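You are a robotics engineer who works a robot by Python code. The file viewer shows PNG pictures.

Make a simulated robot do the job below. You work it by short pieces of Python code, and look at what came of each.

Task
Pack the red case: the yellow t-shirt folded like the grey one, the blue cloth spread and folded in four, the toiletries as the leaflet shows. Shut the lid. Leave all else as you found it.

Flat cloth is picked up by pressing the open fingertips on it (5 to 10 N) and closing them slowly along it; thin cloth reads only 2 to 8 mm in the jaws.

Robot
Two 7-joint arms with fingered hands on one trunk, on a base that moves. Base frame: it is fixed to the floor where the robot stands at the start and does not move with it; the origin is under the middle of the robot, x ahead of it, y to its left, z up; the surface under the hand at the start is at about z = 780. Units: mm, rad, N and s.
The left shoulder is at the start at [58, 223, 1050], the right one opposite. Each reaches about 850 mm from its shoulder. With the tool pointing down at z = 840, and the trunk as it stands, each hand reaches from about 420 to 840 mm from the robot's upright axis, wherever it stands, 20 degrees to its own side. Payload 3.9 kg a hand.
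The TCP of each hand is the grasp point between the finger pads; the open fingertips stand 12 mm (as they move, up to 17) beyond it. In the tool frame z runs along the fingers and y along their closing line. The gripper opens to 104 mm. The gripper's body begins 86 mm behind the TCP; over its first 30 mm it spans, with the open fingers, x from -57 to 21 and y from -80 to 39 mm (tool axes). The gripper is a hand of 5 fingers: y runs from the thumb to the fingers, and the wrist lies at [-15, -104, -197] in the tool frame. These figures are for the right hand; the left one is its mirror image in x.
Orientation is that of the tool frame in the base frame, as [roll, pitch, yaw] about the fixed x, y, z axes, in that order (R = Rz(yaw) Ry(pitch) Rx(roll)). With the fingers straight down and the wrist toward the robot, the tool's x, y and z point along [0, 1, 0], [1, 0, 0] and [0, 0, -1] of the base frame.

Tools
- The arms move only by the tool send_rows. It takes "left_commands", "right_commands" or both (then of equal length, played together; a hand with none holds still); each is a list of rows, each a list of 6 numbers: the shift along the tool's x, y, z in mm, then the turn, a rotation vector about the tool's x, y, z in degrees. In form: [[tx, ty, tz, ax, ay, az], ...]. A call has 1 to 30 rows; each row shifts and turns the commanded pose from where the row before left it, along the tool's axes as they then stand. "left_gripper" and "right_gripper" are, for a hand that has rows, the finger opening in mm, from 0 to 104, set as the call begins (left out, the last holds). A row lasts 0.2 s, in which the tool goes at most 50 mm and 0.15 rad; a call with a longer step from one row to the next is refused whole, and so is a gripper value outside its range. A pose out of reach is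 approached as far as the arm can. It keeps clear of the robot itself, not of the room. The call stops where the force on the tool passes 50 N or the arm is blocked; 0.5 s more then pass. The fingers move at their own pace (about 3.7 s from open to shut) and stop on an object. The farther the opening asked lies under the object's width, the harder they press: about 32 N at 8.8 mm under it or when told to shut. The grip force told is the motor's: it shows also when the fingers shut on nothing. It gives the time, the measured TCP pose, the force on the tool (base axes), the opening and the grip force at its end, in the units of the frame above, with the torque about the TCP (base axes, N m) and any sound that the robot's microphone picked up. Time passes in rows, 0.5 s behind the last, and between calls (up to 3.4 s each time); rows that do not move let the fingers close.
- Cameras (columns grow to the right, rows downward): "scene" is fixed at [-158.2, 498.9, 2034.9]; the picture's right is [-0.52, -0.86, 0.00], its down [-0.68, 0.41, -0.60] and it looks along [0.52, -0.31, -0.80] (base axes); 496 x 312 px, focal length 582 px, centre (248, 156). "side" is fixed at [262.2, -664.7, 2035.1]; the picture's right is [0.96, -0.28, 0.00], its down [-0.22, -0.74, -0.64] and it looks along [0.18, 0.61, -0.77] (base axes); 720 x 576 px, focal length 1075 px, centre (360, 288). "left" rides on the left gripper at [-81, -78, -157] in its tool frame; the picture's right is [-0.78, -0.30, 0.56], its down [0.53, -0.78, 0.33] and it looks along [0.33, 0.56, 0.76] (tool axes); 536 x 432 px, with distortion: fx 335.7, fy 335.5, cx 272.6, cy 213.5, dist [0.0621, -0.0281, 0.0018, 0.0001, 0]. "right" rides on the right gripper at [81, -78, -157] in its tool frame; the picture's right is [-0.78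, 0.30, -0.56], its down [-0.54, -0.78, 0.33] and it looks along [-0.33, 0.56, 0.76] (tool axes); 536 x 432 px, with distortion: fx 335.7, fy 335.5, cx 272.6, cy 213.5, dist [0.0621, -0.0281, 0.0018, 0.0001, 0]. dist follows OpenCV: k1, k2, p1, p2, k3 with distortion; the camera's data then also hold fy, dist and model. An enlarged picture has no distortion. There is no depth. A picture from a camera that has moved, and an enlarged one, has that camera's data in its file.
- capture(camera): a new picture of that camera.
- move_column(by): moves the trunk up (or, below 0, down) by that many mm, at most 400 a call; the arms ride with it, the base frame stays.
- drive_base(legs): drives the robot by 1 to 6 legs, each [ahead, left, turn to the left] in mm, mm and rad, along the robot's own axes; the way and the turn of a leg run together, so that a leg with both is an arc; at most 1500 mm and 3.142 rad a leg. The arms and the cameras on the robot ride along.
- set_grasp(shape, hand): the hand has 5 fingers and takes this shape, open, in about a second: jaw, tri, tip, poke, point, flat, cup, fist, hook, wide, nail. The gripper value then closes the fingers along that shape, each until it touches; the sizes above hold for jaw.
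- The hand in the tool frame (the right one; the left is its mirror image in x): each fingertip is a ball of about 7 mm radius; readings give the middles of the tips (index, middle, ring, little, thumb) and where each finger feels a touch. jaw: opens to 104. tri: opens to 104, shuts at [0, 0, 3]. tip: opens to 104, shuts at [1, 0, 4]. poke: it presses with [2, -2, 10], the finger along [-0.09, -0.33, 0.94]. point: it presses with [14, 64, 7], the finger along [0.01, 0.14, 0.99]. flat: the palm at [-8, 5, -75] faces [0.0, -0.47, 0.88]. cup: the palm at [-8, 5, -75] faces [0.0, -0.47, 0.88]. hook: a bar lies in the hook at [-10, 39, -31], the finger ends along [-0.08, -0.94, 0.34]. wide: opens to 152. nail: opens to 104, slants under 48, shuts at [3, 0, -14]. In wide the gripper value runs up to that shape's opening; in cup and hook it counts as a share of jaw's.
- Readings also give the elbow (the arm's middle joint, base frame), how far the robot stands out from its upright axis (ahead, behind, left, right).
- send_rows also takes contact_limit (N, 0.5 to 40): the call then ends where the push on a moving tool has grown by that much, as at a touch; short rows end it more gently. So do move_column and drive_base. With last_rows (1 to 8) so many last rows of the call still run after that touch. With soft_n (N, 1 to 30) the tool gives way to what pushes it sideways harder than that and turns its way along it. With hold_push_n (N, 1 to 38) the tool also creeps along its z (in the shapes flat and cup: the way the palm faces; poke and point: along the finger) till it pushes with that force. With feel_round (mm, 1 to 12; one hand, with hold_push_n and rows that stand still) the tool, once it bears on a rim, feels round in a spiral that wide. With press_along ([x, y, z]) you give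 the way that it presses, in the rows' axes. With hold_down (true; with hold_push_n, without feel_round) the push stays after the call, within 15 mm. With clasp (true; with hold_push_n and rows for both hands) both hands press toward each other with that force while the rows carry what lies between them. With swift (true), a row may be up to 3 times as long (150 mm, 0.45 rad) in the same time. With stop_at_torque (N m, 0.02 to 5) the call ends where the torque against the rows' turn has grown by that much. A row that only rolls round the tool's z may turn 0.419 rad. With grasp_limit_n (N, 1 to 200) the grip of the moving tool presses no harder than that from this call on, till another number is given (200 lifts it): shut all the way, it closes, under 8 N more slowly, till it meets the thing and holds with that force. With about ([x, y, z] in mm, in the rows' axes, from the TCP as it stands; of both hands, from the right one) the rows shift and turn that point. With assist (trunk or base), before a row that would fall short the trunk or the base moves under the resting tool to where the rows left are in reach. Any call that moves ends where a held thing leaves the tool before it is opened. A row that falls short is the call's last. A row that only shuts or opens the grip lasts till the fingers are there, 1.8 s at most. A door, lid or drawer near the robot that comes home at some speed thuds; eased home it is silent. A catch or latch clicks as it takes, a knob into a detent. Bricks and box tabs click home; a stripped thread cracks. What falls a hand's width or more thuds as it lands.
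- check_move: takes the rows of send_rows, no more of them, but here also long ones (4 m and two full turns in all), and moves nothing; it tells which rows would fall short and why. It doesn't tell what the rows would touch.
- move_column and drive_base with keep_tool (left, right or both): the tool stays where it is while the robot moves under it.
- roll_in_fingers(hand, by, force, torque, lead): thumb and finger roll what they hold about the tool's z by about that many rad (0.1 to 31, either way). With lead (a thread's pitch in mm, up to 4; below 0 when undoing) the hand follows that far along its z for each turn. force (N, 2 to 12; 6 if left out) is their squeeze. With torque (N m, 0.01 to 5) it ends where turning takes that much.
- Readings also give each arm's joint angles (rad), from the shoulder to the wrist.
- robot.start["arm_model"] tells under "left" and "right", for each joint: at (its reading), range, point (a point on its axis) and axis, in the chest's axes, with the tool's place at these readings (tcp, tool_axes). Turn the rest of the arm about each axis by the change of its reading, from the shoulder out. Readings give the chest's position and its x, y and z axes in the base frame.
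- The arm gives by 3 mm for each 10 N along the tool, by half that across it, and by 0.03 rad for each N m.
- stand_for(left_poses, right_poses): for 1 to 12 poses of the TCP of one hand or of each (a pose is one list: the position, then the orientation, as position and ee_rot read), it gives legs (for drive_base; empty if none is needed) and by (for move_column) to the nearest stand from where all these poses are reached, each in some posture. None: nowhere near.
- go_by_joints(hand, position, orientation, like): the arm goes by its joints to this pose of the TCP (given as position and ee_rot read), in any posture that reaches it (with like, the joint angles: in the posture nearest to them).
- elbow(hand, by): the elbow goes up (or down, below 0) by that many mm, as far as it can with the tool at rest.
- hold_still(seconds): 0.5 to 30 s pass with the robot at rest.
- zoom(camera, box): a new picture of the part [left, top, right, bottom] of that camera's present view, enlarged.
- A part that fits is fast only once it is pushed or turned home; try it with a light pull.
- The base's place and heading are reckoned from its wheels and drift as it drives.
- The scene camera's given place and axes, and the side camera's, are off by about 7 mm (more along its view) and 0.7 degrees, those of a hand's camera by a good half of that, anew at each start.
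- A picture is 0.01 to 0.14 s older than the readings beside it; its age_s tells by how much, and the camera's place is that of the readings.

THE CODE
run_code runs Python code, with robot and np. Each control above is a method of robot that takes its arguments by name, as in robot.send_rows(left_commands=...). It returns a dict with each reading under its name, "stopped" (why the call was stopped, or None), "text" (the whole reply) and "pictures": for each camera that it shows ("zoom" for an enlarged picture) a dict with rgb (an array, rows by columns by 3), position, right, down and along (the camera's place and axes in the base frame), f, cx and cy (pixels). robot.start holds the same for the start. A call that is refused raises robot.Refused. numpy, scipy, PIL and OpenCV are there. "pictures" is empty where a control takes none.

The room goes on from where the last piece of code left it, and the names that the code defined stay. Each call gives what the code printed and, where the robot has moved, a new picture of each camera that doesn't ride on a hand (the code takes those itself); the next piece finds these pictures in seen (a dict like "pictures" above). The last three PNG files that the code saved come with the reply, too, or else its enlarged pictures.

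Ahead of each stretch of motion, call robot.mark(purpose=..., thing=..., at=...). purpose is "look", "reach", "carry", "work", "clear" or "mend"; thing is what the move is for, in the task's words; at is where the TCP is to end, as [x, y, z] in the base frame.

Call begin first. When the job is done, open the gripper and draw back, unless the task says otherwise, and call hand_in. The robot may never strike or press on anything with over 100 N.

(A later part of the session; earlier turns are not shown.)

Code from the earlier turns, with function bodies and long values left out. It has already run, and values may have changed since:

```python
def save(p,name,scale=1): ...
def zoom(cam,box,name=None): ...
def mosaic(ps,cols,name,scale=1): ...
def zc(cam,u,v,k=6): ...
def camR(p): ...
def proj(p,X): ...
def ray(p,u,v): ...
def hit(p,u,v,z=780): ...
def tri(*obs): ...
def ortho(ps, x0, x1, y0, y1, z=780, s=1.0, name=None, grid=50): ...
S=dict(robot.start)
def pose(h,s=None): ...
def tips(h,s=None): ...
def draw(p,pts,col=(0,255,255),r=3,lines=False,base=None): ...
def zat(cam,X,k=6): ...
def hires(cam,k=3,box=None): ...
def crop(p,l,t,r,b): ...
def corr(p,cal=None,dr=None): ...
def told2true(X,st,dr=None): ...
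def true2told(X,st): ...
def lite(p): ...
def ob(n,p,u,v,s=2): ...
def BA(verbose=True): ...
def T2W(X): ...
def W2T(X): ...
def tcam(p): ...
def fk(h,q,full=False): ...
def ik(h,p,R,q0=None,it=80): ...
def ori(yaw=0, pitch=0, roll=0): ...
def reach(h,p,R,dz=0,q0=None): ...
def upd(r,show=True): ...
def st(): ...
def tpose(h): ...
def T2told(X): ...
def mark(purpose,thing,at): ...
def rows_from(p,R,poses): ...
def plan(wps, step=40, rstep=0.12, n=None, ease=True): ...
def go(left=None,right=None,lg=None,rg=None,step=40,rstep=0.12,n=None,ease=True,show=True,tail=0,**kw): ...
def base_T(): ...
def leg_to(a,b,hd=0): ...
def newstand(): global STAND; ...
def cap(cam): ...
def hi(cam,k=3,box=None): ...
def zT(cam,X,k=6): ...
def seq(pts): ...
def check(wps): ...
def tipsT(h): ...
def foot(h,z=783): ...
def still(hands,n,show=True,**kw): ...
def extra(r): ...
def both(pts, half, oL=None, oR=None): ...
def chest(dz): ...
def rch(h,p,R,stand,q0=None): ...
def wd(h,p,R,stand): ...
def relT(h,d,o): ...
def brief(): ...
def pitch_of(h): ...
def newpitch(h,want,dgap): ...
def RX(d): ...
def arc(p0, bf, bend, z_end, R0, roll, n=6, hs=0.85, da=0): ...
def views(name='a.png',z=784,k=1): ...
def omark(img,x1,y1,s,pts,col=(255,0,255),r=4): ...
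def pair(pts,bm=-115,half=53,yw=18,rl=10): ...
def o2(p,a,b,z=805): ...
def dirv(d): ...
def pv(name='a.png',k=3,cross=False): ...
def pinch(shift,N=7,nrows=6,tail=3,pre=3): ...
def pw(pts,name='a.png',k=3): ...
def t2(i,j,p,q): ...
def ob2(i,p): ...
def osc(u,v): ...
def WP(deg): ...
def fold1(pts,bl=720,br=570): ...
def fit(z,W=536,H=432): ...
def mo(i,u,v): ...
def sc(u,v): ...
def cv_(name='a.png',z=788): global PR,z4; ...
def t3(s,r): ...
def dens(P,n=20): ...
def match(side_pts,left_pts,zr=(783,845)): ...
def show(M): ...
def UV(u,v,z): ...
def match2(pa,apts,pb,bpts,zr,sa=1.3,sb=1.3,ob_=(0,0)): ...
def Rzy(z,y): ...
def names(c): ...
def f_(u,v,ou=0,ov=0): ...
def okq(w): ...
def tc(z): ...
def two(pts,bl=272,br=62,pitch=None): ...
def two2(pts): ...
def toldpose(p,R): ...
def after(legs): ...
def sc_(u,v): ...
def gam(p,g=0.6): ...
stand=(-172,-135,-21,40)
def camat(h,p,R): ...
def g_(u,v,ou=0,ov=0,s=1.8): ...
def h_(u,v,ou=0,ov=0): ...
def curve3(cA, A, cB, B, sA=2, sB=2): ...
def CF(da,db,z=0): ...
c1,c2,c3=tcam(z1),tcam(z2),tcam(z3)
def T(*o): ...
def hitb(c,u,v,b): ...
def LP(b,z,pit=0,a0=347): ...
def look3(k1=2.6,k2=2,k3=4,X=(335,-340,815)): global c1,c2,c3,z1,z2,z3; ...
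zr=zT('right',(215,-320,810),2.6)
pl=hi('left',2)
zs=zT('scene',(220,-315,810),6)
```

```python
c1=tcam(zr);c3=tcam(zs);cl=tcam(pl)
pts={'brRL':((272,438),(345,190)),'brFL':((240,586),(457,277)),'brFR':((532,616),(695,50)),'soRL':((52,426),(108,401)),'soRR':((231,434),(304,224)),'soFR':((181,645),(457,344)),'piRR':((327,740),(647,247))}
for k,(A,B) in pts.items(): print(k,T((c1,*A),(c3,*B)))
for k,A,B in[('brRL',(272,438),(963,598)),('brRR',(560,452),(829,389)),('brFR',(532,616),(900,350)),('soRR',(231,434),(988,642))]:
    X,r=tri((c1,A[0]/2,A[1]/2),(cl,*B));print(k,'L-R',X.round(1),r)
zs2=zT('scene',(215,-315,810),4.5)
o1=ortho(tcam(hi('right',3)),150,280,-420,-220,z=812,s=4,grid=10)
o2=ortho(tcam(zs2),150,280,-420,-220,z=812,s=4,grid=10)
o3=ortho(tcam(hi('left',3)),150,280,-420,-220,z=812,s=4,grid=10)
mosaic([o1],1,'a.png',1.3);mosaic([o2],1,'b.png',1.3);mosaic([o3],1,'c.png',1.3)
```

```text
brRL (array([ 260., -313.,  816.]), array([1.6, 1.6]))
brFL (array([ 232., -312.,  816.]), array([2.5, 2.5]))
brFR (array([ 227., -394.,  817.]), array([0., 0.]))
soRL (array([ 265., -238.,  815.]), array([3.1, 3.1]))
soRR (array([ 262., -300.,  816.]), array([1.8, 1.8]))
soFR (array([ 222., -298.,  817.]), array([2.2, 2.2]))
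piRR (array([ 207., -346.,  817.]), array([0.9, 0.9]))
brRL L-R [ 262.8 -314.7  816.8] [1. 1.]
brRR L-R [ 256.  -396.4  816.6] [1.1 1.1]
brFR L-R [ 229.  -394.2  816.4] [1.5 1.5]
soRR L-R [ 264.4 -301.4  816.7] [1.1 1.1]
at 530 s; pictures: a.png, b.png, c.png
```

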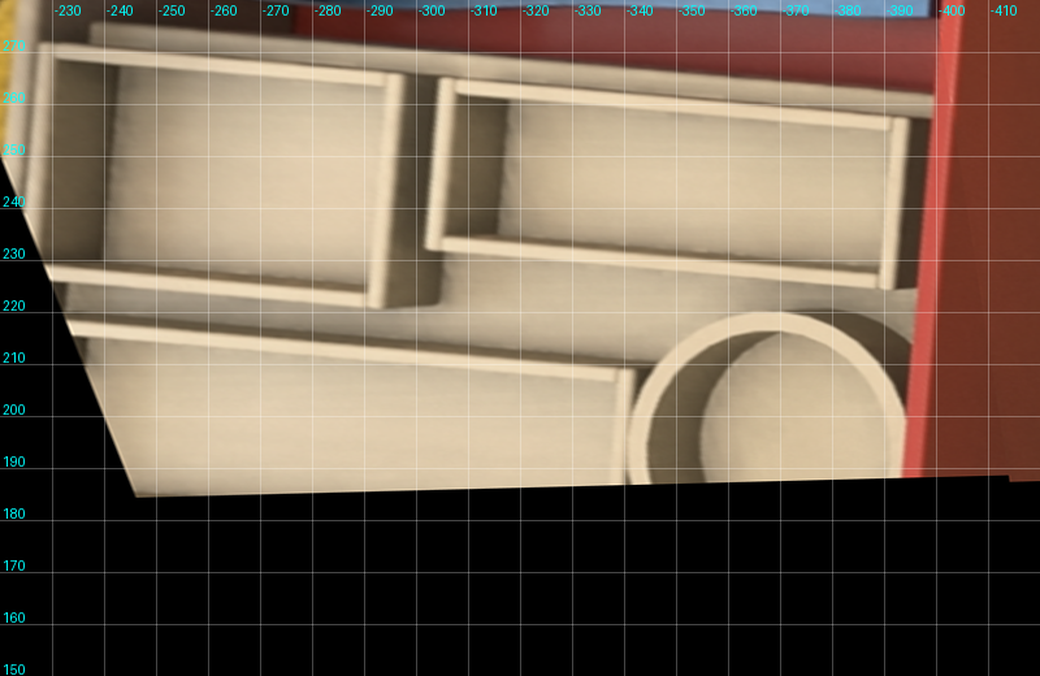

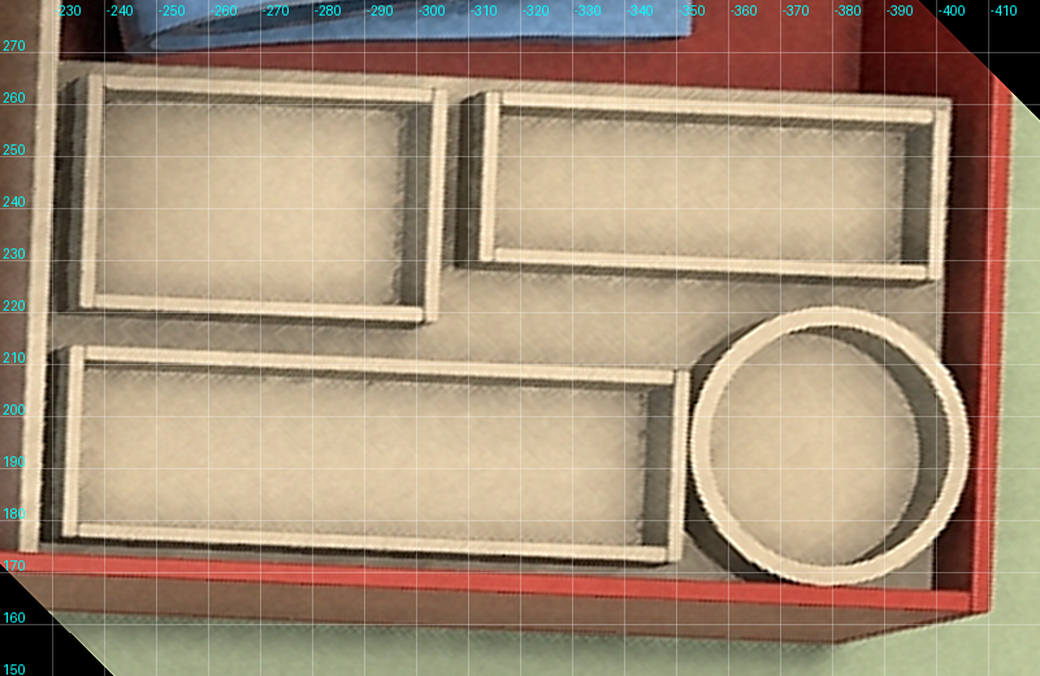

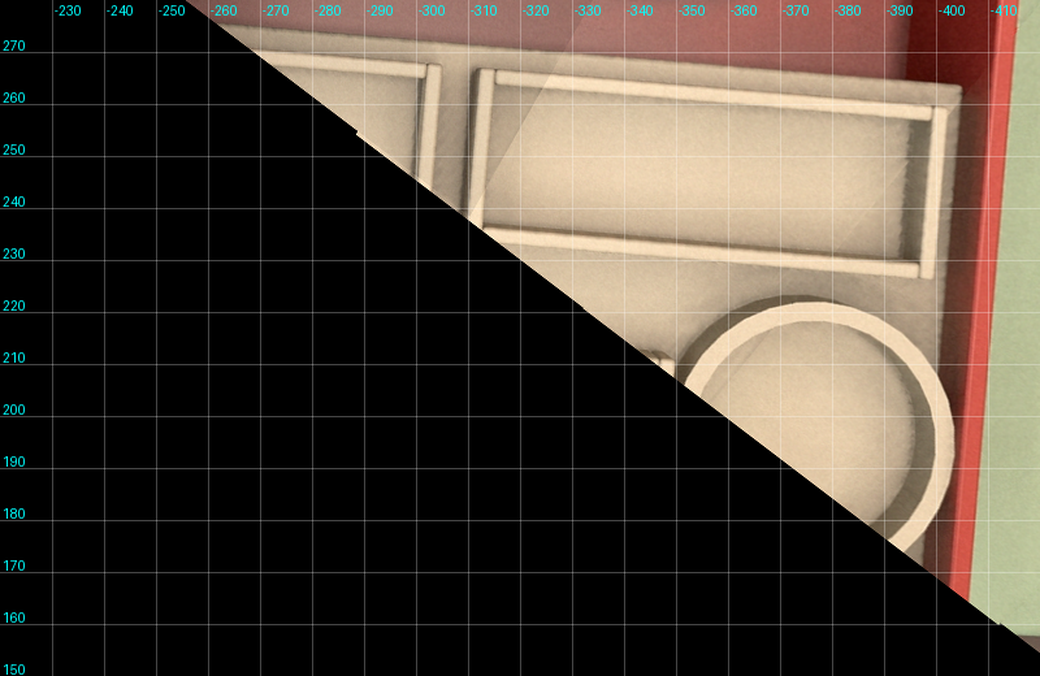

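```python
ps=hi('side',4);cs=tcam(ps)
ortho(cs,260,620,70,470,z=801,s=2.6,name='a.png',grid=20)
zl=zc('side',415,215,2.1);save(zl,'b.png',1.6)
print(zl['rgb'].shape)
```

```text
(576, 720, 3)
at 530 s; pictures: a.png, b.png
```

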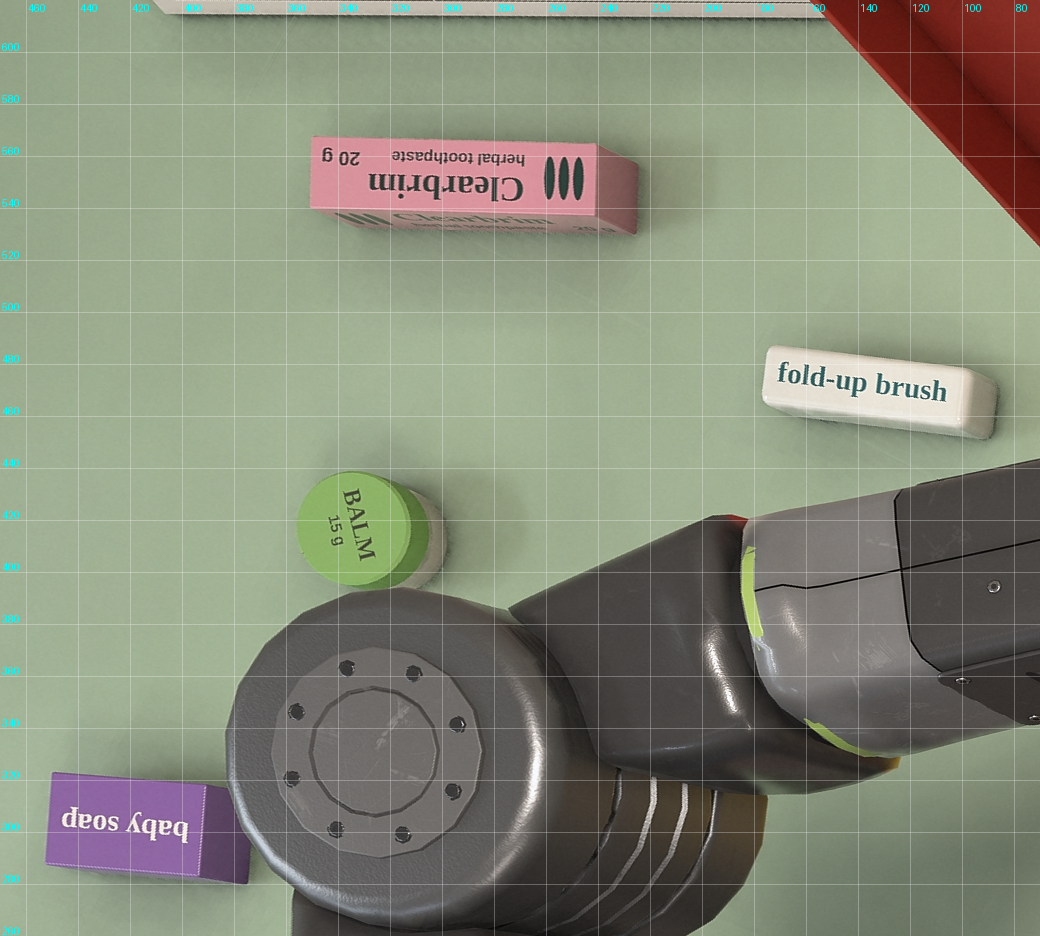

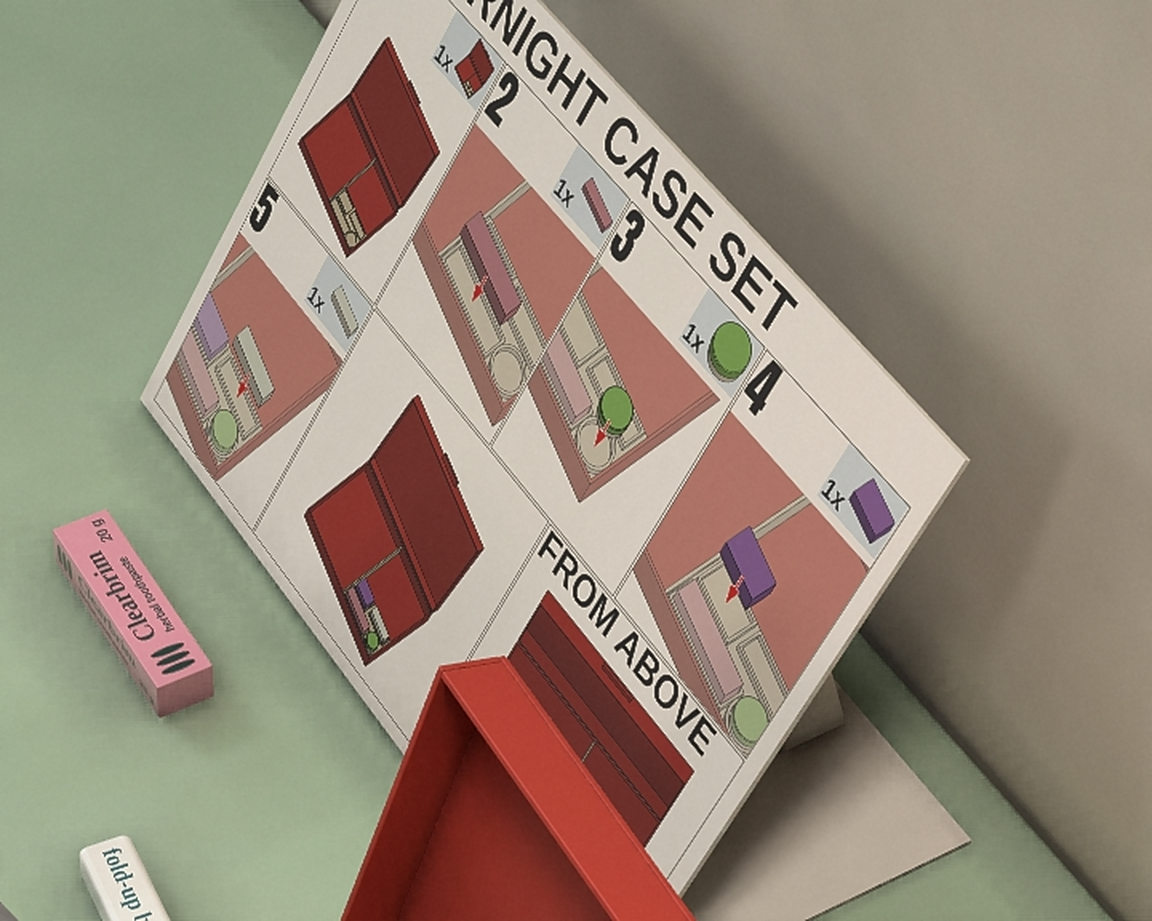

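```python
Lw=seq([((325,-250,925),(-75,0,0)),((330,-20,935),(-40,0,0)),((420,170,930),(-14,3,0)),((555,282,880),(-3.4,0,0))])
print([wd('left',p,R,stand) for p,R in Lw+seq([((578,285,800),(-3.4,0,0))])]);ok=okq({'left':Lw+seq([((578,285,800),(-3.4,0,0))])});print(ok)
if ok:
    mark('reach','pink toothpaste',(576,285,800))
    upd(robot.set_grasp(shape='tri',hand='left'),False);print(S['left_fingertips'],S['left_finger_gap'])
    go(left=Lw,lg=46,step=42,rstep=0.13,tail=2)
    print(S['left_fingertips'])
    pl=hi('left',2);save(pl,'a.png',1)
```

```text
[418, 315, 398, 562, 591]
True
[[-8.9, 59.9, 3.7], [8.1, 57.7, 4.0], [25.2, -7.5, -50.3], [36.2, -9.6, -56.7], [0.0, -59.0, 2.6]] 95.4
t 536.2 stopped None
  left T [556.3 281.4 879.3] z-axis [-0.0, -0.0, -1.0] y-axis [1.0, -0.06, -0.0] F [ 0.3 -0.2  0.1] gap 45.6 grip 0.0
  right T [ 285.6 -608.4  905.5] z-axis [0.01, 0.85, -0.52] y-axis [0.91, -0.22, -0.34] F [0.1 0.2 0.3] gap 24.0 grip 0.0
  rows 22 err {'left': [1.3, -0.6, -0.7]}
[[-8.3, 29.5, 3.5], [7.9, 29.9, 4.1], [25.3, -7.5, -54.8], [37.0, -8.2, -62.2], [-0.2, -31.2, 2.8]]
at 536 s; pictures: scene, side, a.png
```

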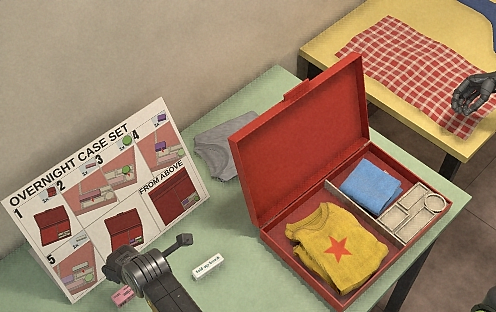

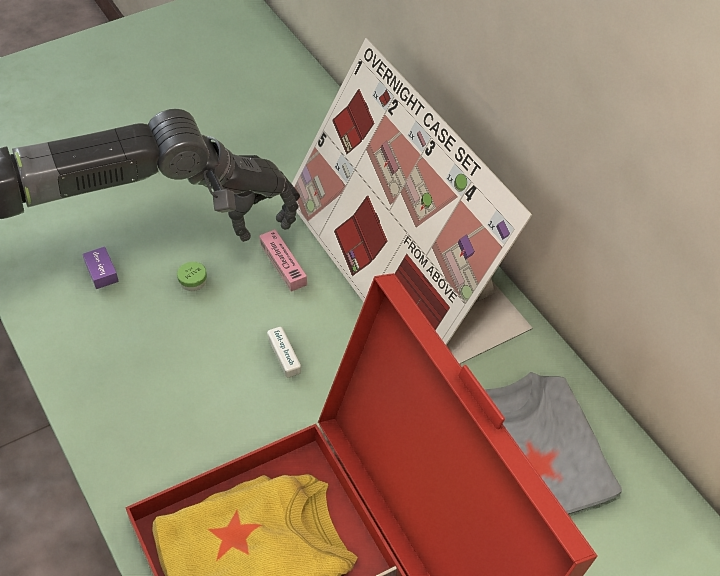

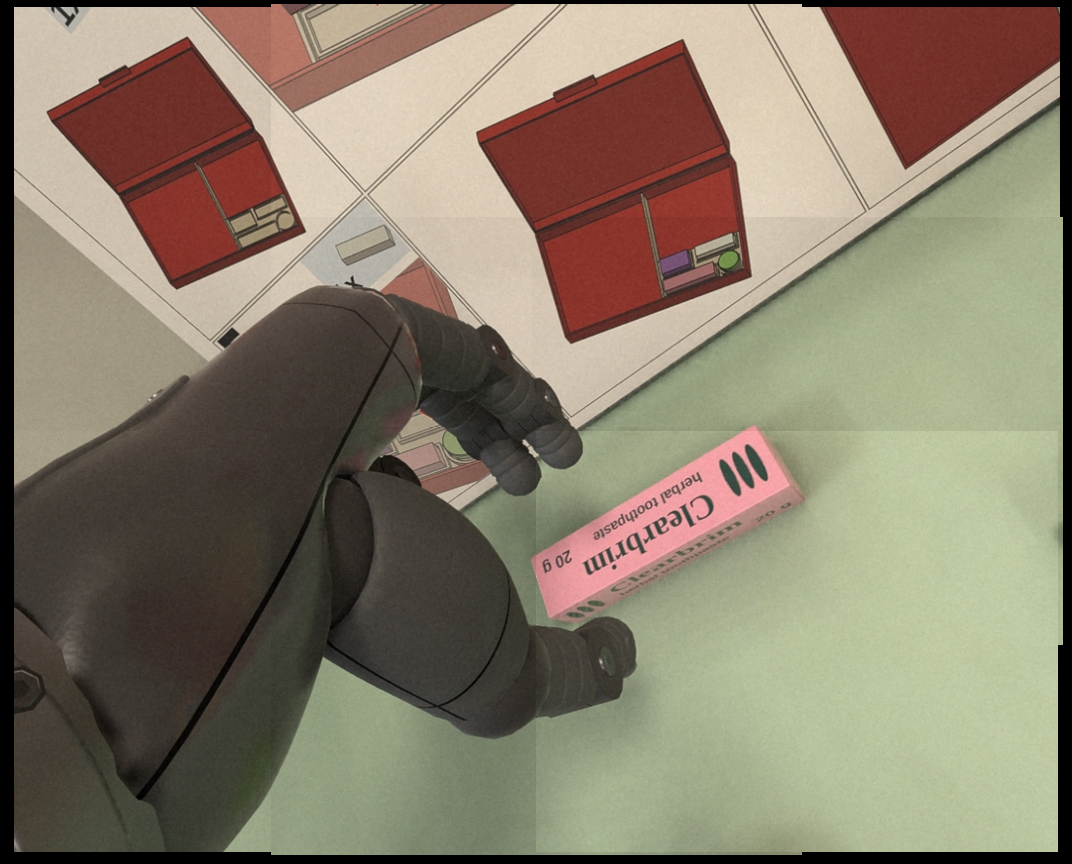

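```python
z2=zT('left',(570,285,801),3);c2=tcam(z2)
ortho(c2,530,610,210,360,z=801.5,s=7,name='a.png',grid=10)
mosaic([z2],1,'b.png',2)
zc0=zT('scene',(300,-210,800),2.6);save(zc0,'c.png',2)
```

```text
at 536 s; pictures: a.png, b.png, c.png
```

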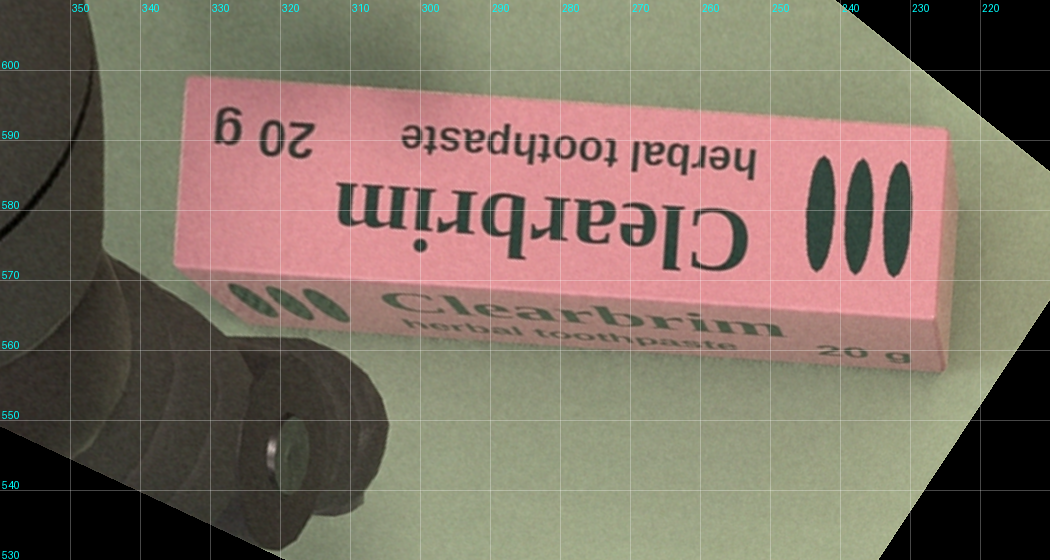

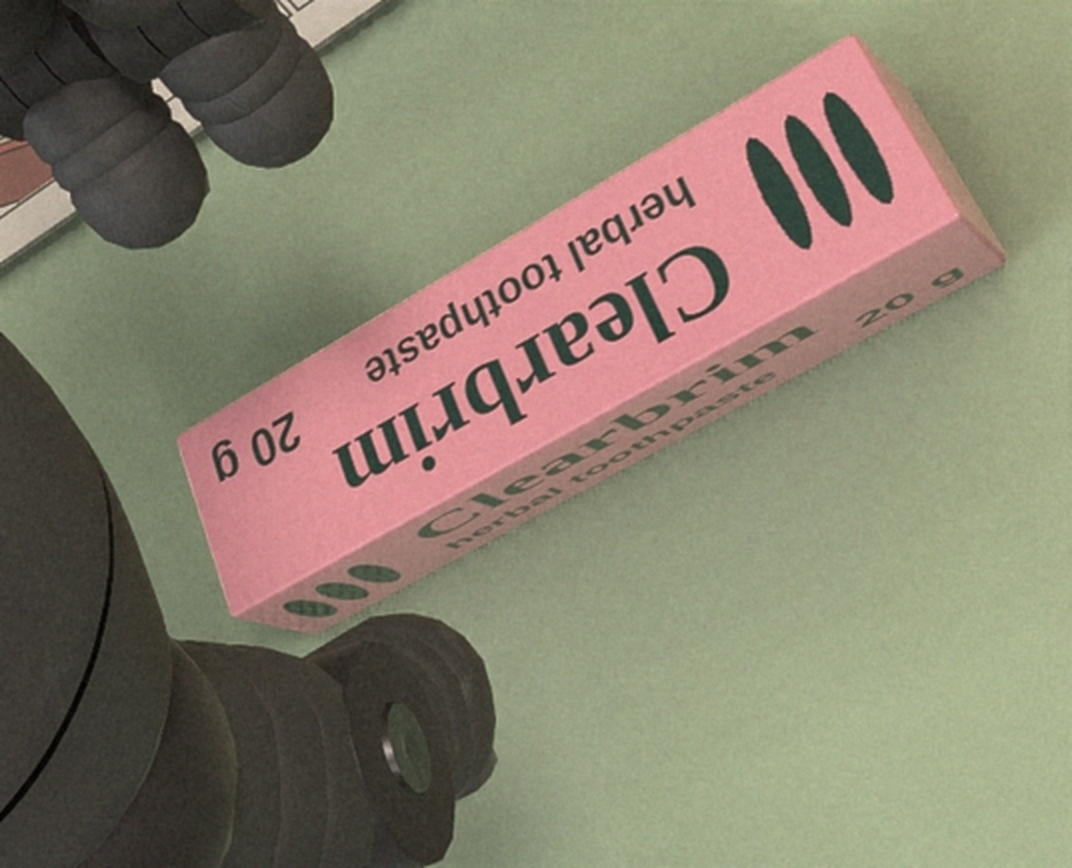

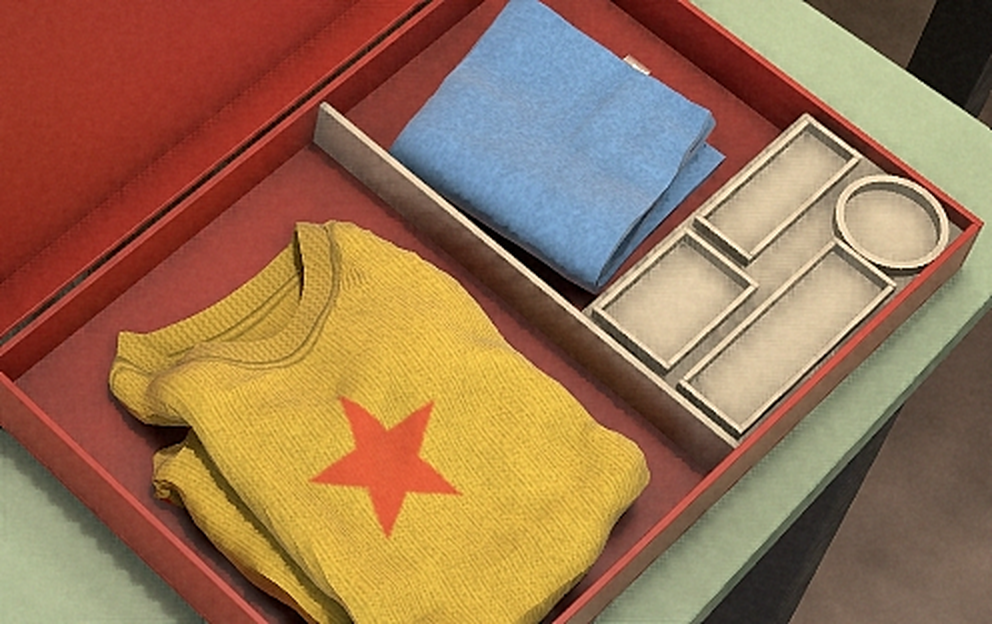

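```python
Rg=ori(-4,0,0)
mark('reach','pink toothpaste',(582.5,280,799))
go(left=[(np.array([579,280,830.]),Rg),(np.array([582.5,280,799.5]),Rg)],lg=39,step=14,tail=1,show=False)
st();print(tipsT('left').round(1))
still(['left'],6,left_gripper=0,grasp_limit_n=7)
print(S['left_fingertips']);print([l for l in S['text'].split('\n') if 'touch' in l])
z2=zT('left',(580,280,801),2);mosaic([z2],1,'a.png',2)
```

```text
t 538.5 stopped None
  left T [582.7 279.5 800. ] z-axis [0.0, 0.0, -1.0] y-axis [1.0, -0.07, 0.0] F [ 0.4 -0.1 -0.2] gap 38.7 grip 0.1
  right T [ 285.6 -608.4  905.6] z-axis [0.01, 0.85, -0.52] y-axis [0.91, -0.22, -0.34] F [0.1 0.3 0.4] gap 24.0 grip 0.0
[[608.5 269.6 796.5]
 [609.8 285.8 796.4]
 [576.9 305.2 854.8]
 [577.6 315.8 862. ]
 [556.2 281.5 797. ]]
t 540.8 stopped None
  left T [582.6 279.8 800. ] z-axis [0.0, 0.0, -1.0] y-axis [1.0, -0.07, 0.0] F [ 0.5 -0.3 -0.1] gap 23.2 grip 7.1
  right T [ 285.7 -608.5  905.5] z-axis [0.01, 0.85, -0.52] y-axis [0.91, -0.22, -0.34] F [0.  0.3 0.3] gap 24.0 grip 0.1
[[-7.7, 18.3, 4.3], [8.9, 17.7, 4.4], [24.6, -5.1, -64.4], [37.6, -6.3, -71.1], [-0.2, -21.5, 3.1]]
['left_touch: [[-8.1, 13.3, 3.9], [9.2, 12.9, 4.2], -, -, [0.1, -15.4, 3.9]]']
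at 541 s; pictures: scene, side, a.png
```

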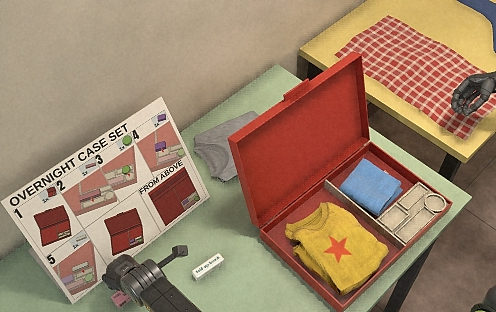

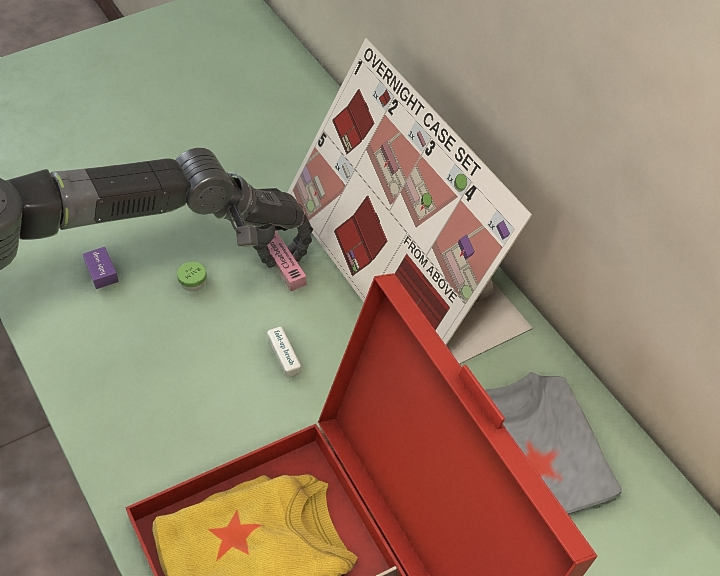

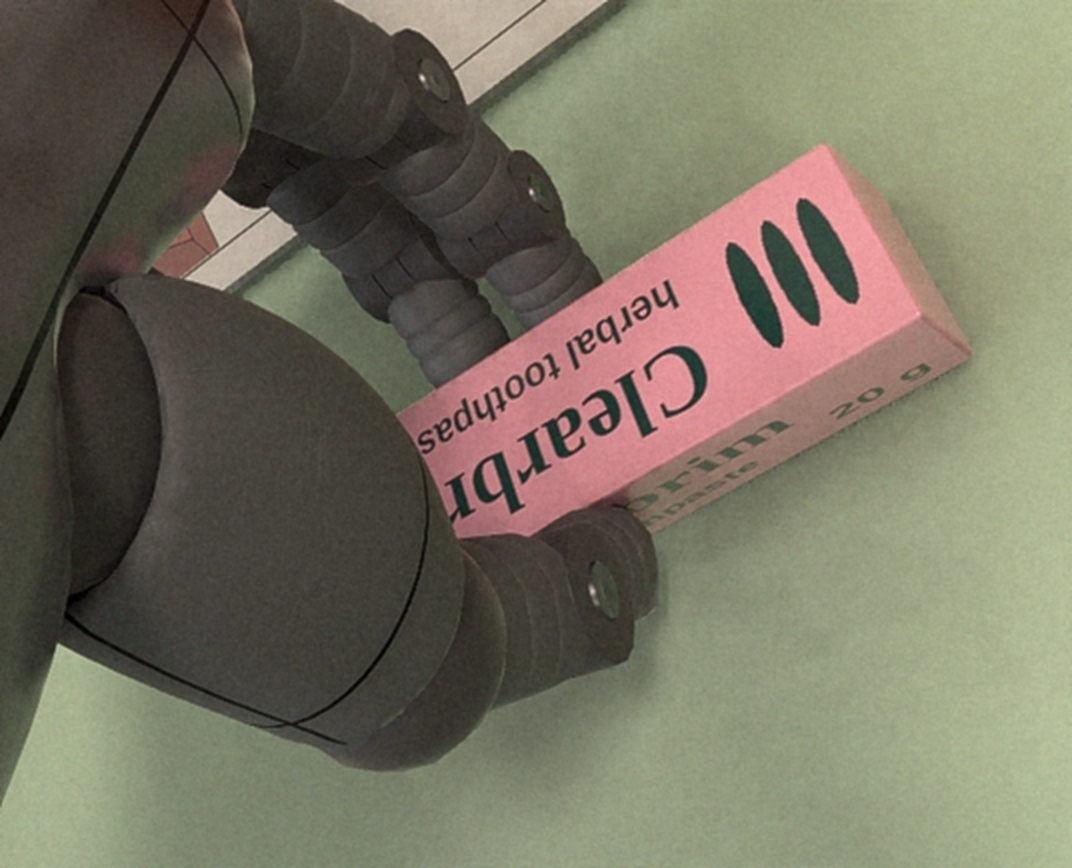

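```python
c2=tcam(z2);p0,R0=tpose('left')
def tool(X): p,R=tpose('left');return R.T@(np.array(X)-p)
K=[hit(c2,u/2,v/2,z) for u,v,z in[(825,143,801.5),(920,313,801.5),(400,413,801.5),(528,533,801.5),(972,353,780),(655,528,780)]]
print(np.round(K,1));KT=np.array([tool(k) for k in K]);print(KT.round(1))
o=(-4.5,0,0)
Lw=seq([((580,278,835),(-4,0,0)),((490,195,885),(-4,0,0)),((365,20,895),(-8,0,0)),((275,-180,890),(-8,0,0)),((205,-280,872),o),((198,-287.4,850),o)])
print([wd('left',p,R,stand) for p,R in Lw]);ok=okq({'left':Lw+seq([((198,-287.4,826),o)])});print(ok)
if ok:
    mark('carry','pink toothpaste',(198,-287.4,828))
    go(left=Lw,step=38,tail=3)
    print(S['left_fingertips'])
    z2=zT('left',(198,-310,820),2);mosaic([z2],1,'a.png',2)
    z1=zT('right',(215,-300,820),3);mosaic([z1],1,'b.png',2)
```

```text
[[590.7 224.9 801.5]
 [564.  226.8 801.5]
 [596.3 298.8 801.5]
 [568.9 286.5 801.5]
 [564.4 226.8 780. ]
 [568.2 278.1 780. ]]
[[-54.2  12.   -1.6]
 [-54.2 -14.8  -1.6]
 [ 19.9  12.3  -1.4]
 [  5.7 -14.2  -1.5]
 [-54.2 -14.4  19.9]
 [ -2.8 -14.3  20. ]]
[586, 468, 316, 306, 349, 355]
True
t 546.6 stopped None
  left T [ 199.4 -287.6  850.9] z-axis [-0.01, -0.0, -1.0] y-axis [1.0, -0.08, -0.01] F [ 0.5 -0.5 -0.3] gap 23.4 grip 6.9
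  right T [ 285.1 -610.   904.9] z-axis [0.01, 0.86, -0.52] y-axis [0.91, -0.22, -0.34] F [-0.3  0.3  0.3] gap 24.0 grip 0.2
  rows 25 err {'left': [1.4, -0.2, 0.9]}
[[-7.7, 18.3, 4.3], [8.9, 17.7, 4.4], [25.4, -4.6, -65.5], [37.6, -6.3, -71.1], [-0.2, -21.5, 3.1]]
at 547 s; pictures: scene, side, a.png, b.png
```

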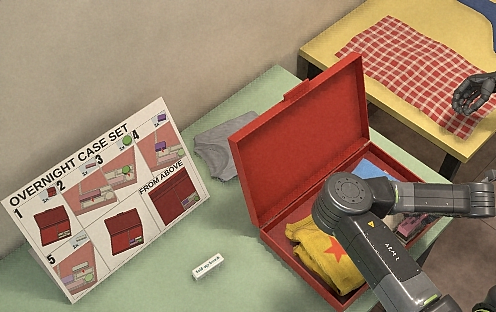

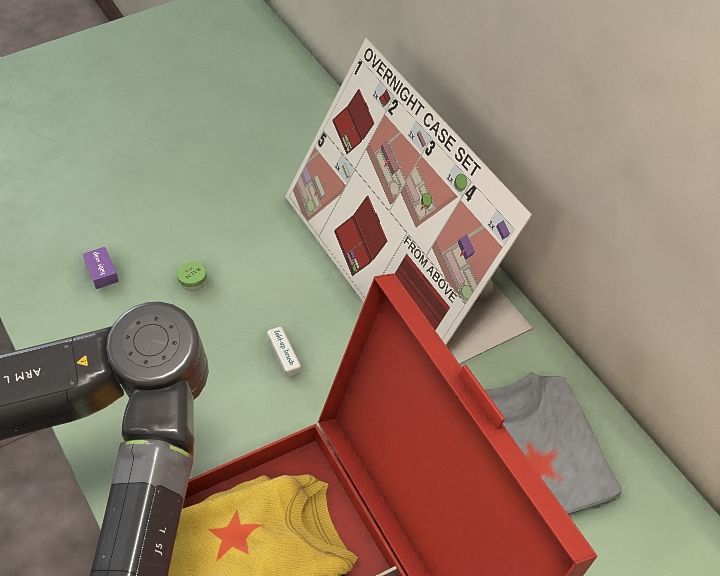

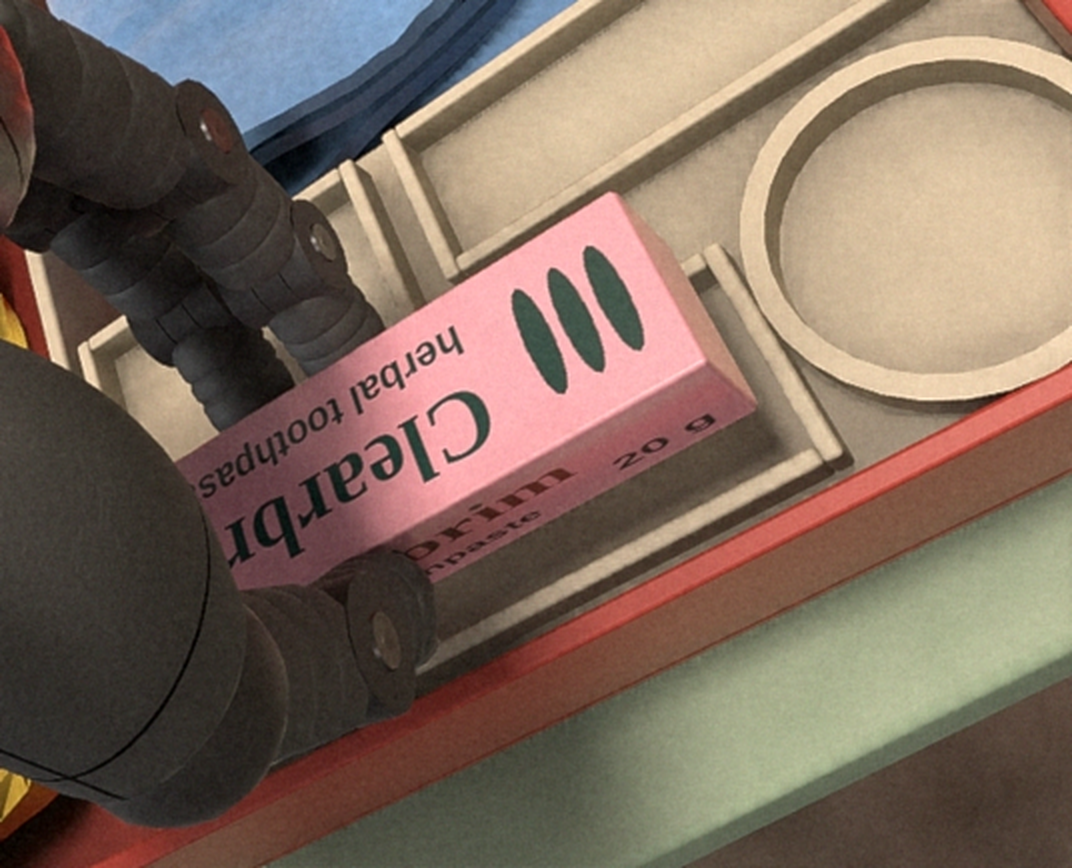

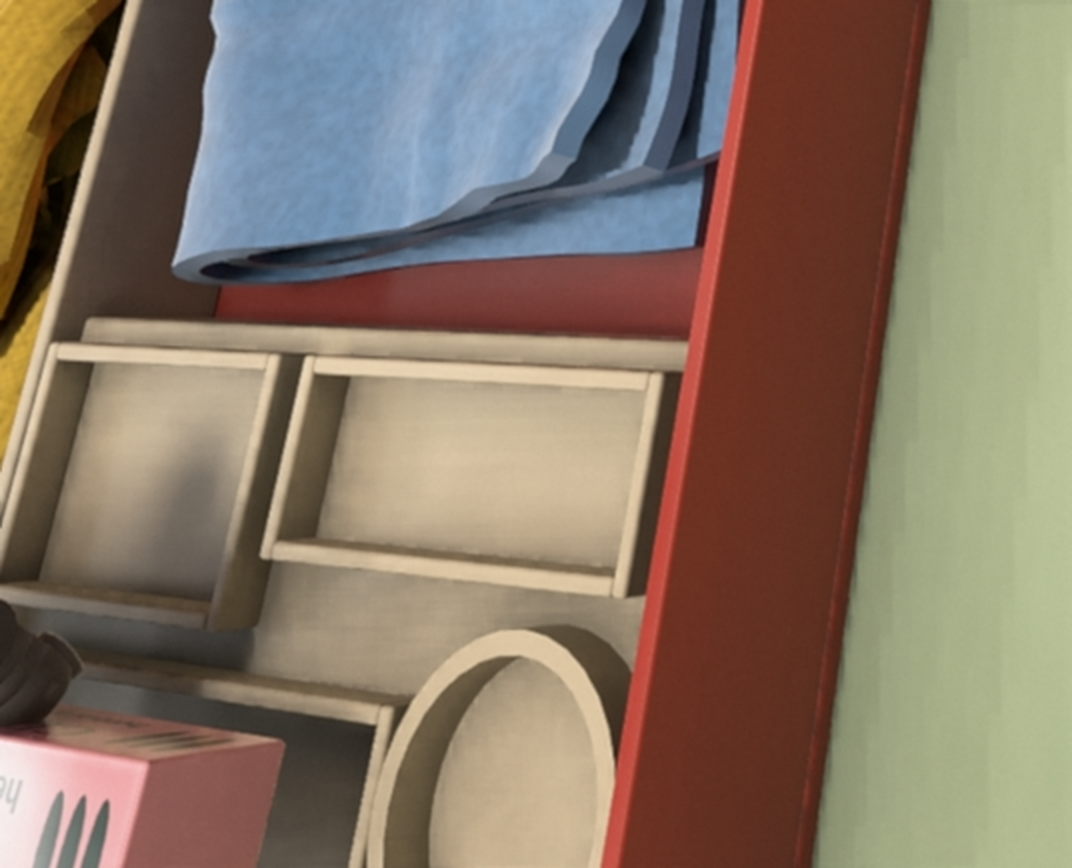

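```python
c2=tcam(z2);c1=tcam(z1);p,R=tpose('left')
for zr_ in(815,817,819):
    Q=np.array([hit(c2,u/2,v/2,zr_) for u,v in[(705,263),(816,451),(440,640),(93,348)]]);print(zr_,Q[:,:2].round(1).tolist(),'len',np.linalg.norm(Q[0]-Q[3]).round(1),'w',np.linalg.norm(Q[0]-Q[1]).round(1))
print('tri RR',T((c2,705,263),(c1,377,724)),'brFL',T((c2,459,262),(c1,274,541)),'brRL',T((c2,396,137),(c1,313,375)))
B=np.array([hit(c2,u/2,v/2,(p+R@k)[2]) for (u,v),k in zip([(612,192),(708,363),(178,461),(757,408)],KT[[0,1,2,4]])]);print(B.round(1));print(np.array([p+R@k for k in KT]).round(1))
print('box tri',T((c2,612,192),(c1,148,762)))
oo=ortho(c2,160,275,-410,-225,z=817,s=5.5,name='a.png',grid=10)
```

```text
815 [[208.5, -344.3], [175.8, -341.6], [182.3, -278.9], [269.7, -237.9]] len 122.8 w 32.8
817 [[207.5, -344.4], [175.2, -341.8], [181.6, -279.7], [268.1, -239.1]] len 121.5 w 32.5
819 [[206.6, -344.6], [174.6, -342.0], [180.9, -280.5], [266.6, -240.4]] len 120.2 w 32.1
tri RR (array([ 208., -345.,  817.]), array([0.2, 0.2])) brFL (array([ 235., -311.,  816.]), array([0.5, 0.5])) brRL (array([ 262., -314.,  817.]), array([0.5, 0.5]))
[[ 206.3 -342.8  852.5]
 [ 179.7 -340.6  852.7]
 [ 213.4 -268.3  852.2]
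 [ 179.6 -340.1  831.2]]
[[ 206.9 -342.6  852.5]
 [ 180.2 -340.4  852.7]
 [ 213.3 -268.7  852.2]
 [ 185.7 -280.7  852.5]
 [ 180.4 -340.5  831.2]
 [ 184.8 -289.2  831. ]]
box tri (array([ 207., -343.,  851.]), array([0., 0.]))
at 547 s; pictures: a.png
```

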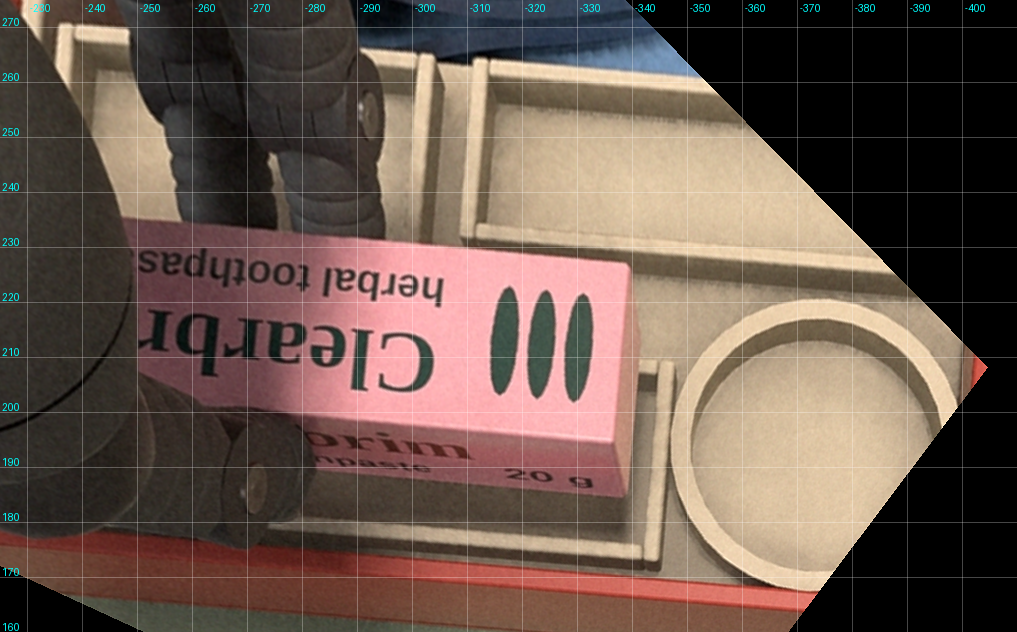

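```python
def yawof(h): R=tpose(h)[1];return round(float(np.degrees(np.arctan2(R[1,1],R[0,1]))),2)
print(yawof('left'));Y=yawof('left')+0.8
Rp=ori(Y,0,0)
go(left=[(np.array([197.4,-286.7,840.]),Rp)],step=5,tail=1);print(yawof('left'))
r=go(left=[(np.array([197.4,-286.7,826.]),Rp)],step=2.5,tail=1,contact_limit=3);print(yawof('left'))
print([l for l in S['text'].split('\n') if 'touch' in l])
z2=zT('left',(198,-310,820),2);mosaic([z2],1,'a.png',2)
z1=zT('right',(215,-300,820),3);mosaic([z1],1,'b.png',2)
```

```text
-4.7
t 547.9 stopped None
  left T [ 197.5 -286.8  840.3] z-axis [0.0, 0.0, -1.0] y-axis [1.0, -0.06, 0.0] F [ 0.2 -0.3 -0.4] gap 23.4 grip 7.1
  right T [ 285.1 -610.   905. ] z-axis [0.01, 0.86, -0.52] y-axis [0.91, -0.22, -0.34] F [-0.4  0.4  0.4] gap 24.0 grip 0.1
  rows 6 err {'left': [0.1, -0.1, 0.3]}
-3.66
t 549.7 stopped stopped in row 6 (left hand): the force on the tool changed by as much as was asked; the commanded pose now lies on the row's line, as far along as the tool got
  left T [ 197.6 -287.1  833. ] z-axis [0.0, 0.0, -1.0] y-axis [1.0, -0.06, 0.0] F [0.3 0.1 0.7] gap 23.9 grip 7.3
  right T [ 285.2 -609.9  904.8] z-axis [0.01, 0.86, -0.52] y-axis [0.91, -0.22, -0.34] F [-0.3  0.3  0.4] gap 24.0 grip 0.0
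  rows 9 err {'left': [0.2, -0.4, 7.0]}
-3.66
['left_touch: [[-7.5, 11.8, 3.9], [9.4, 13.1, 3.0], -, -, [0.2, -14.9, 2.7]]']
at 550 s; pictures: scene, side, a.png, b.png
```

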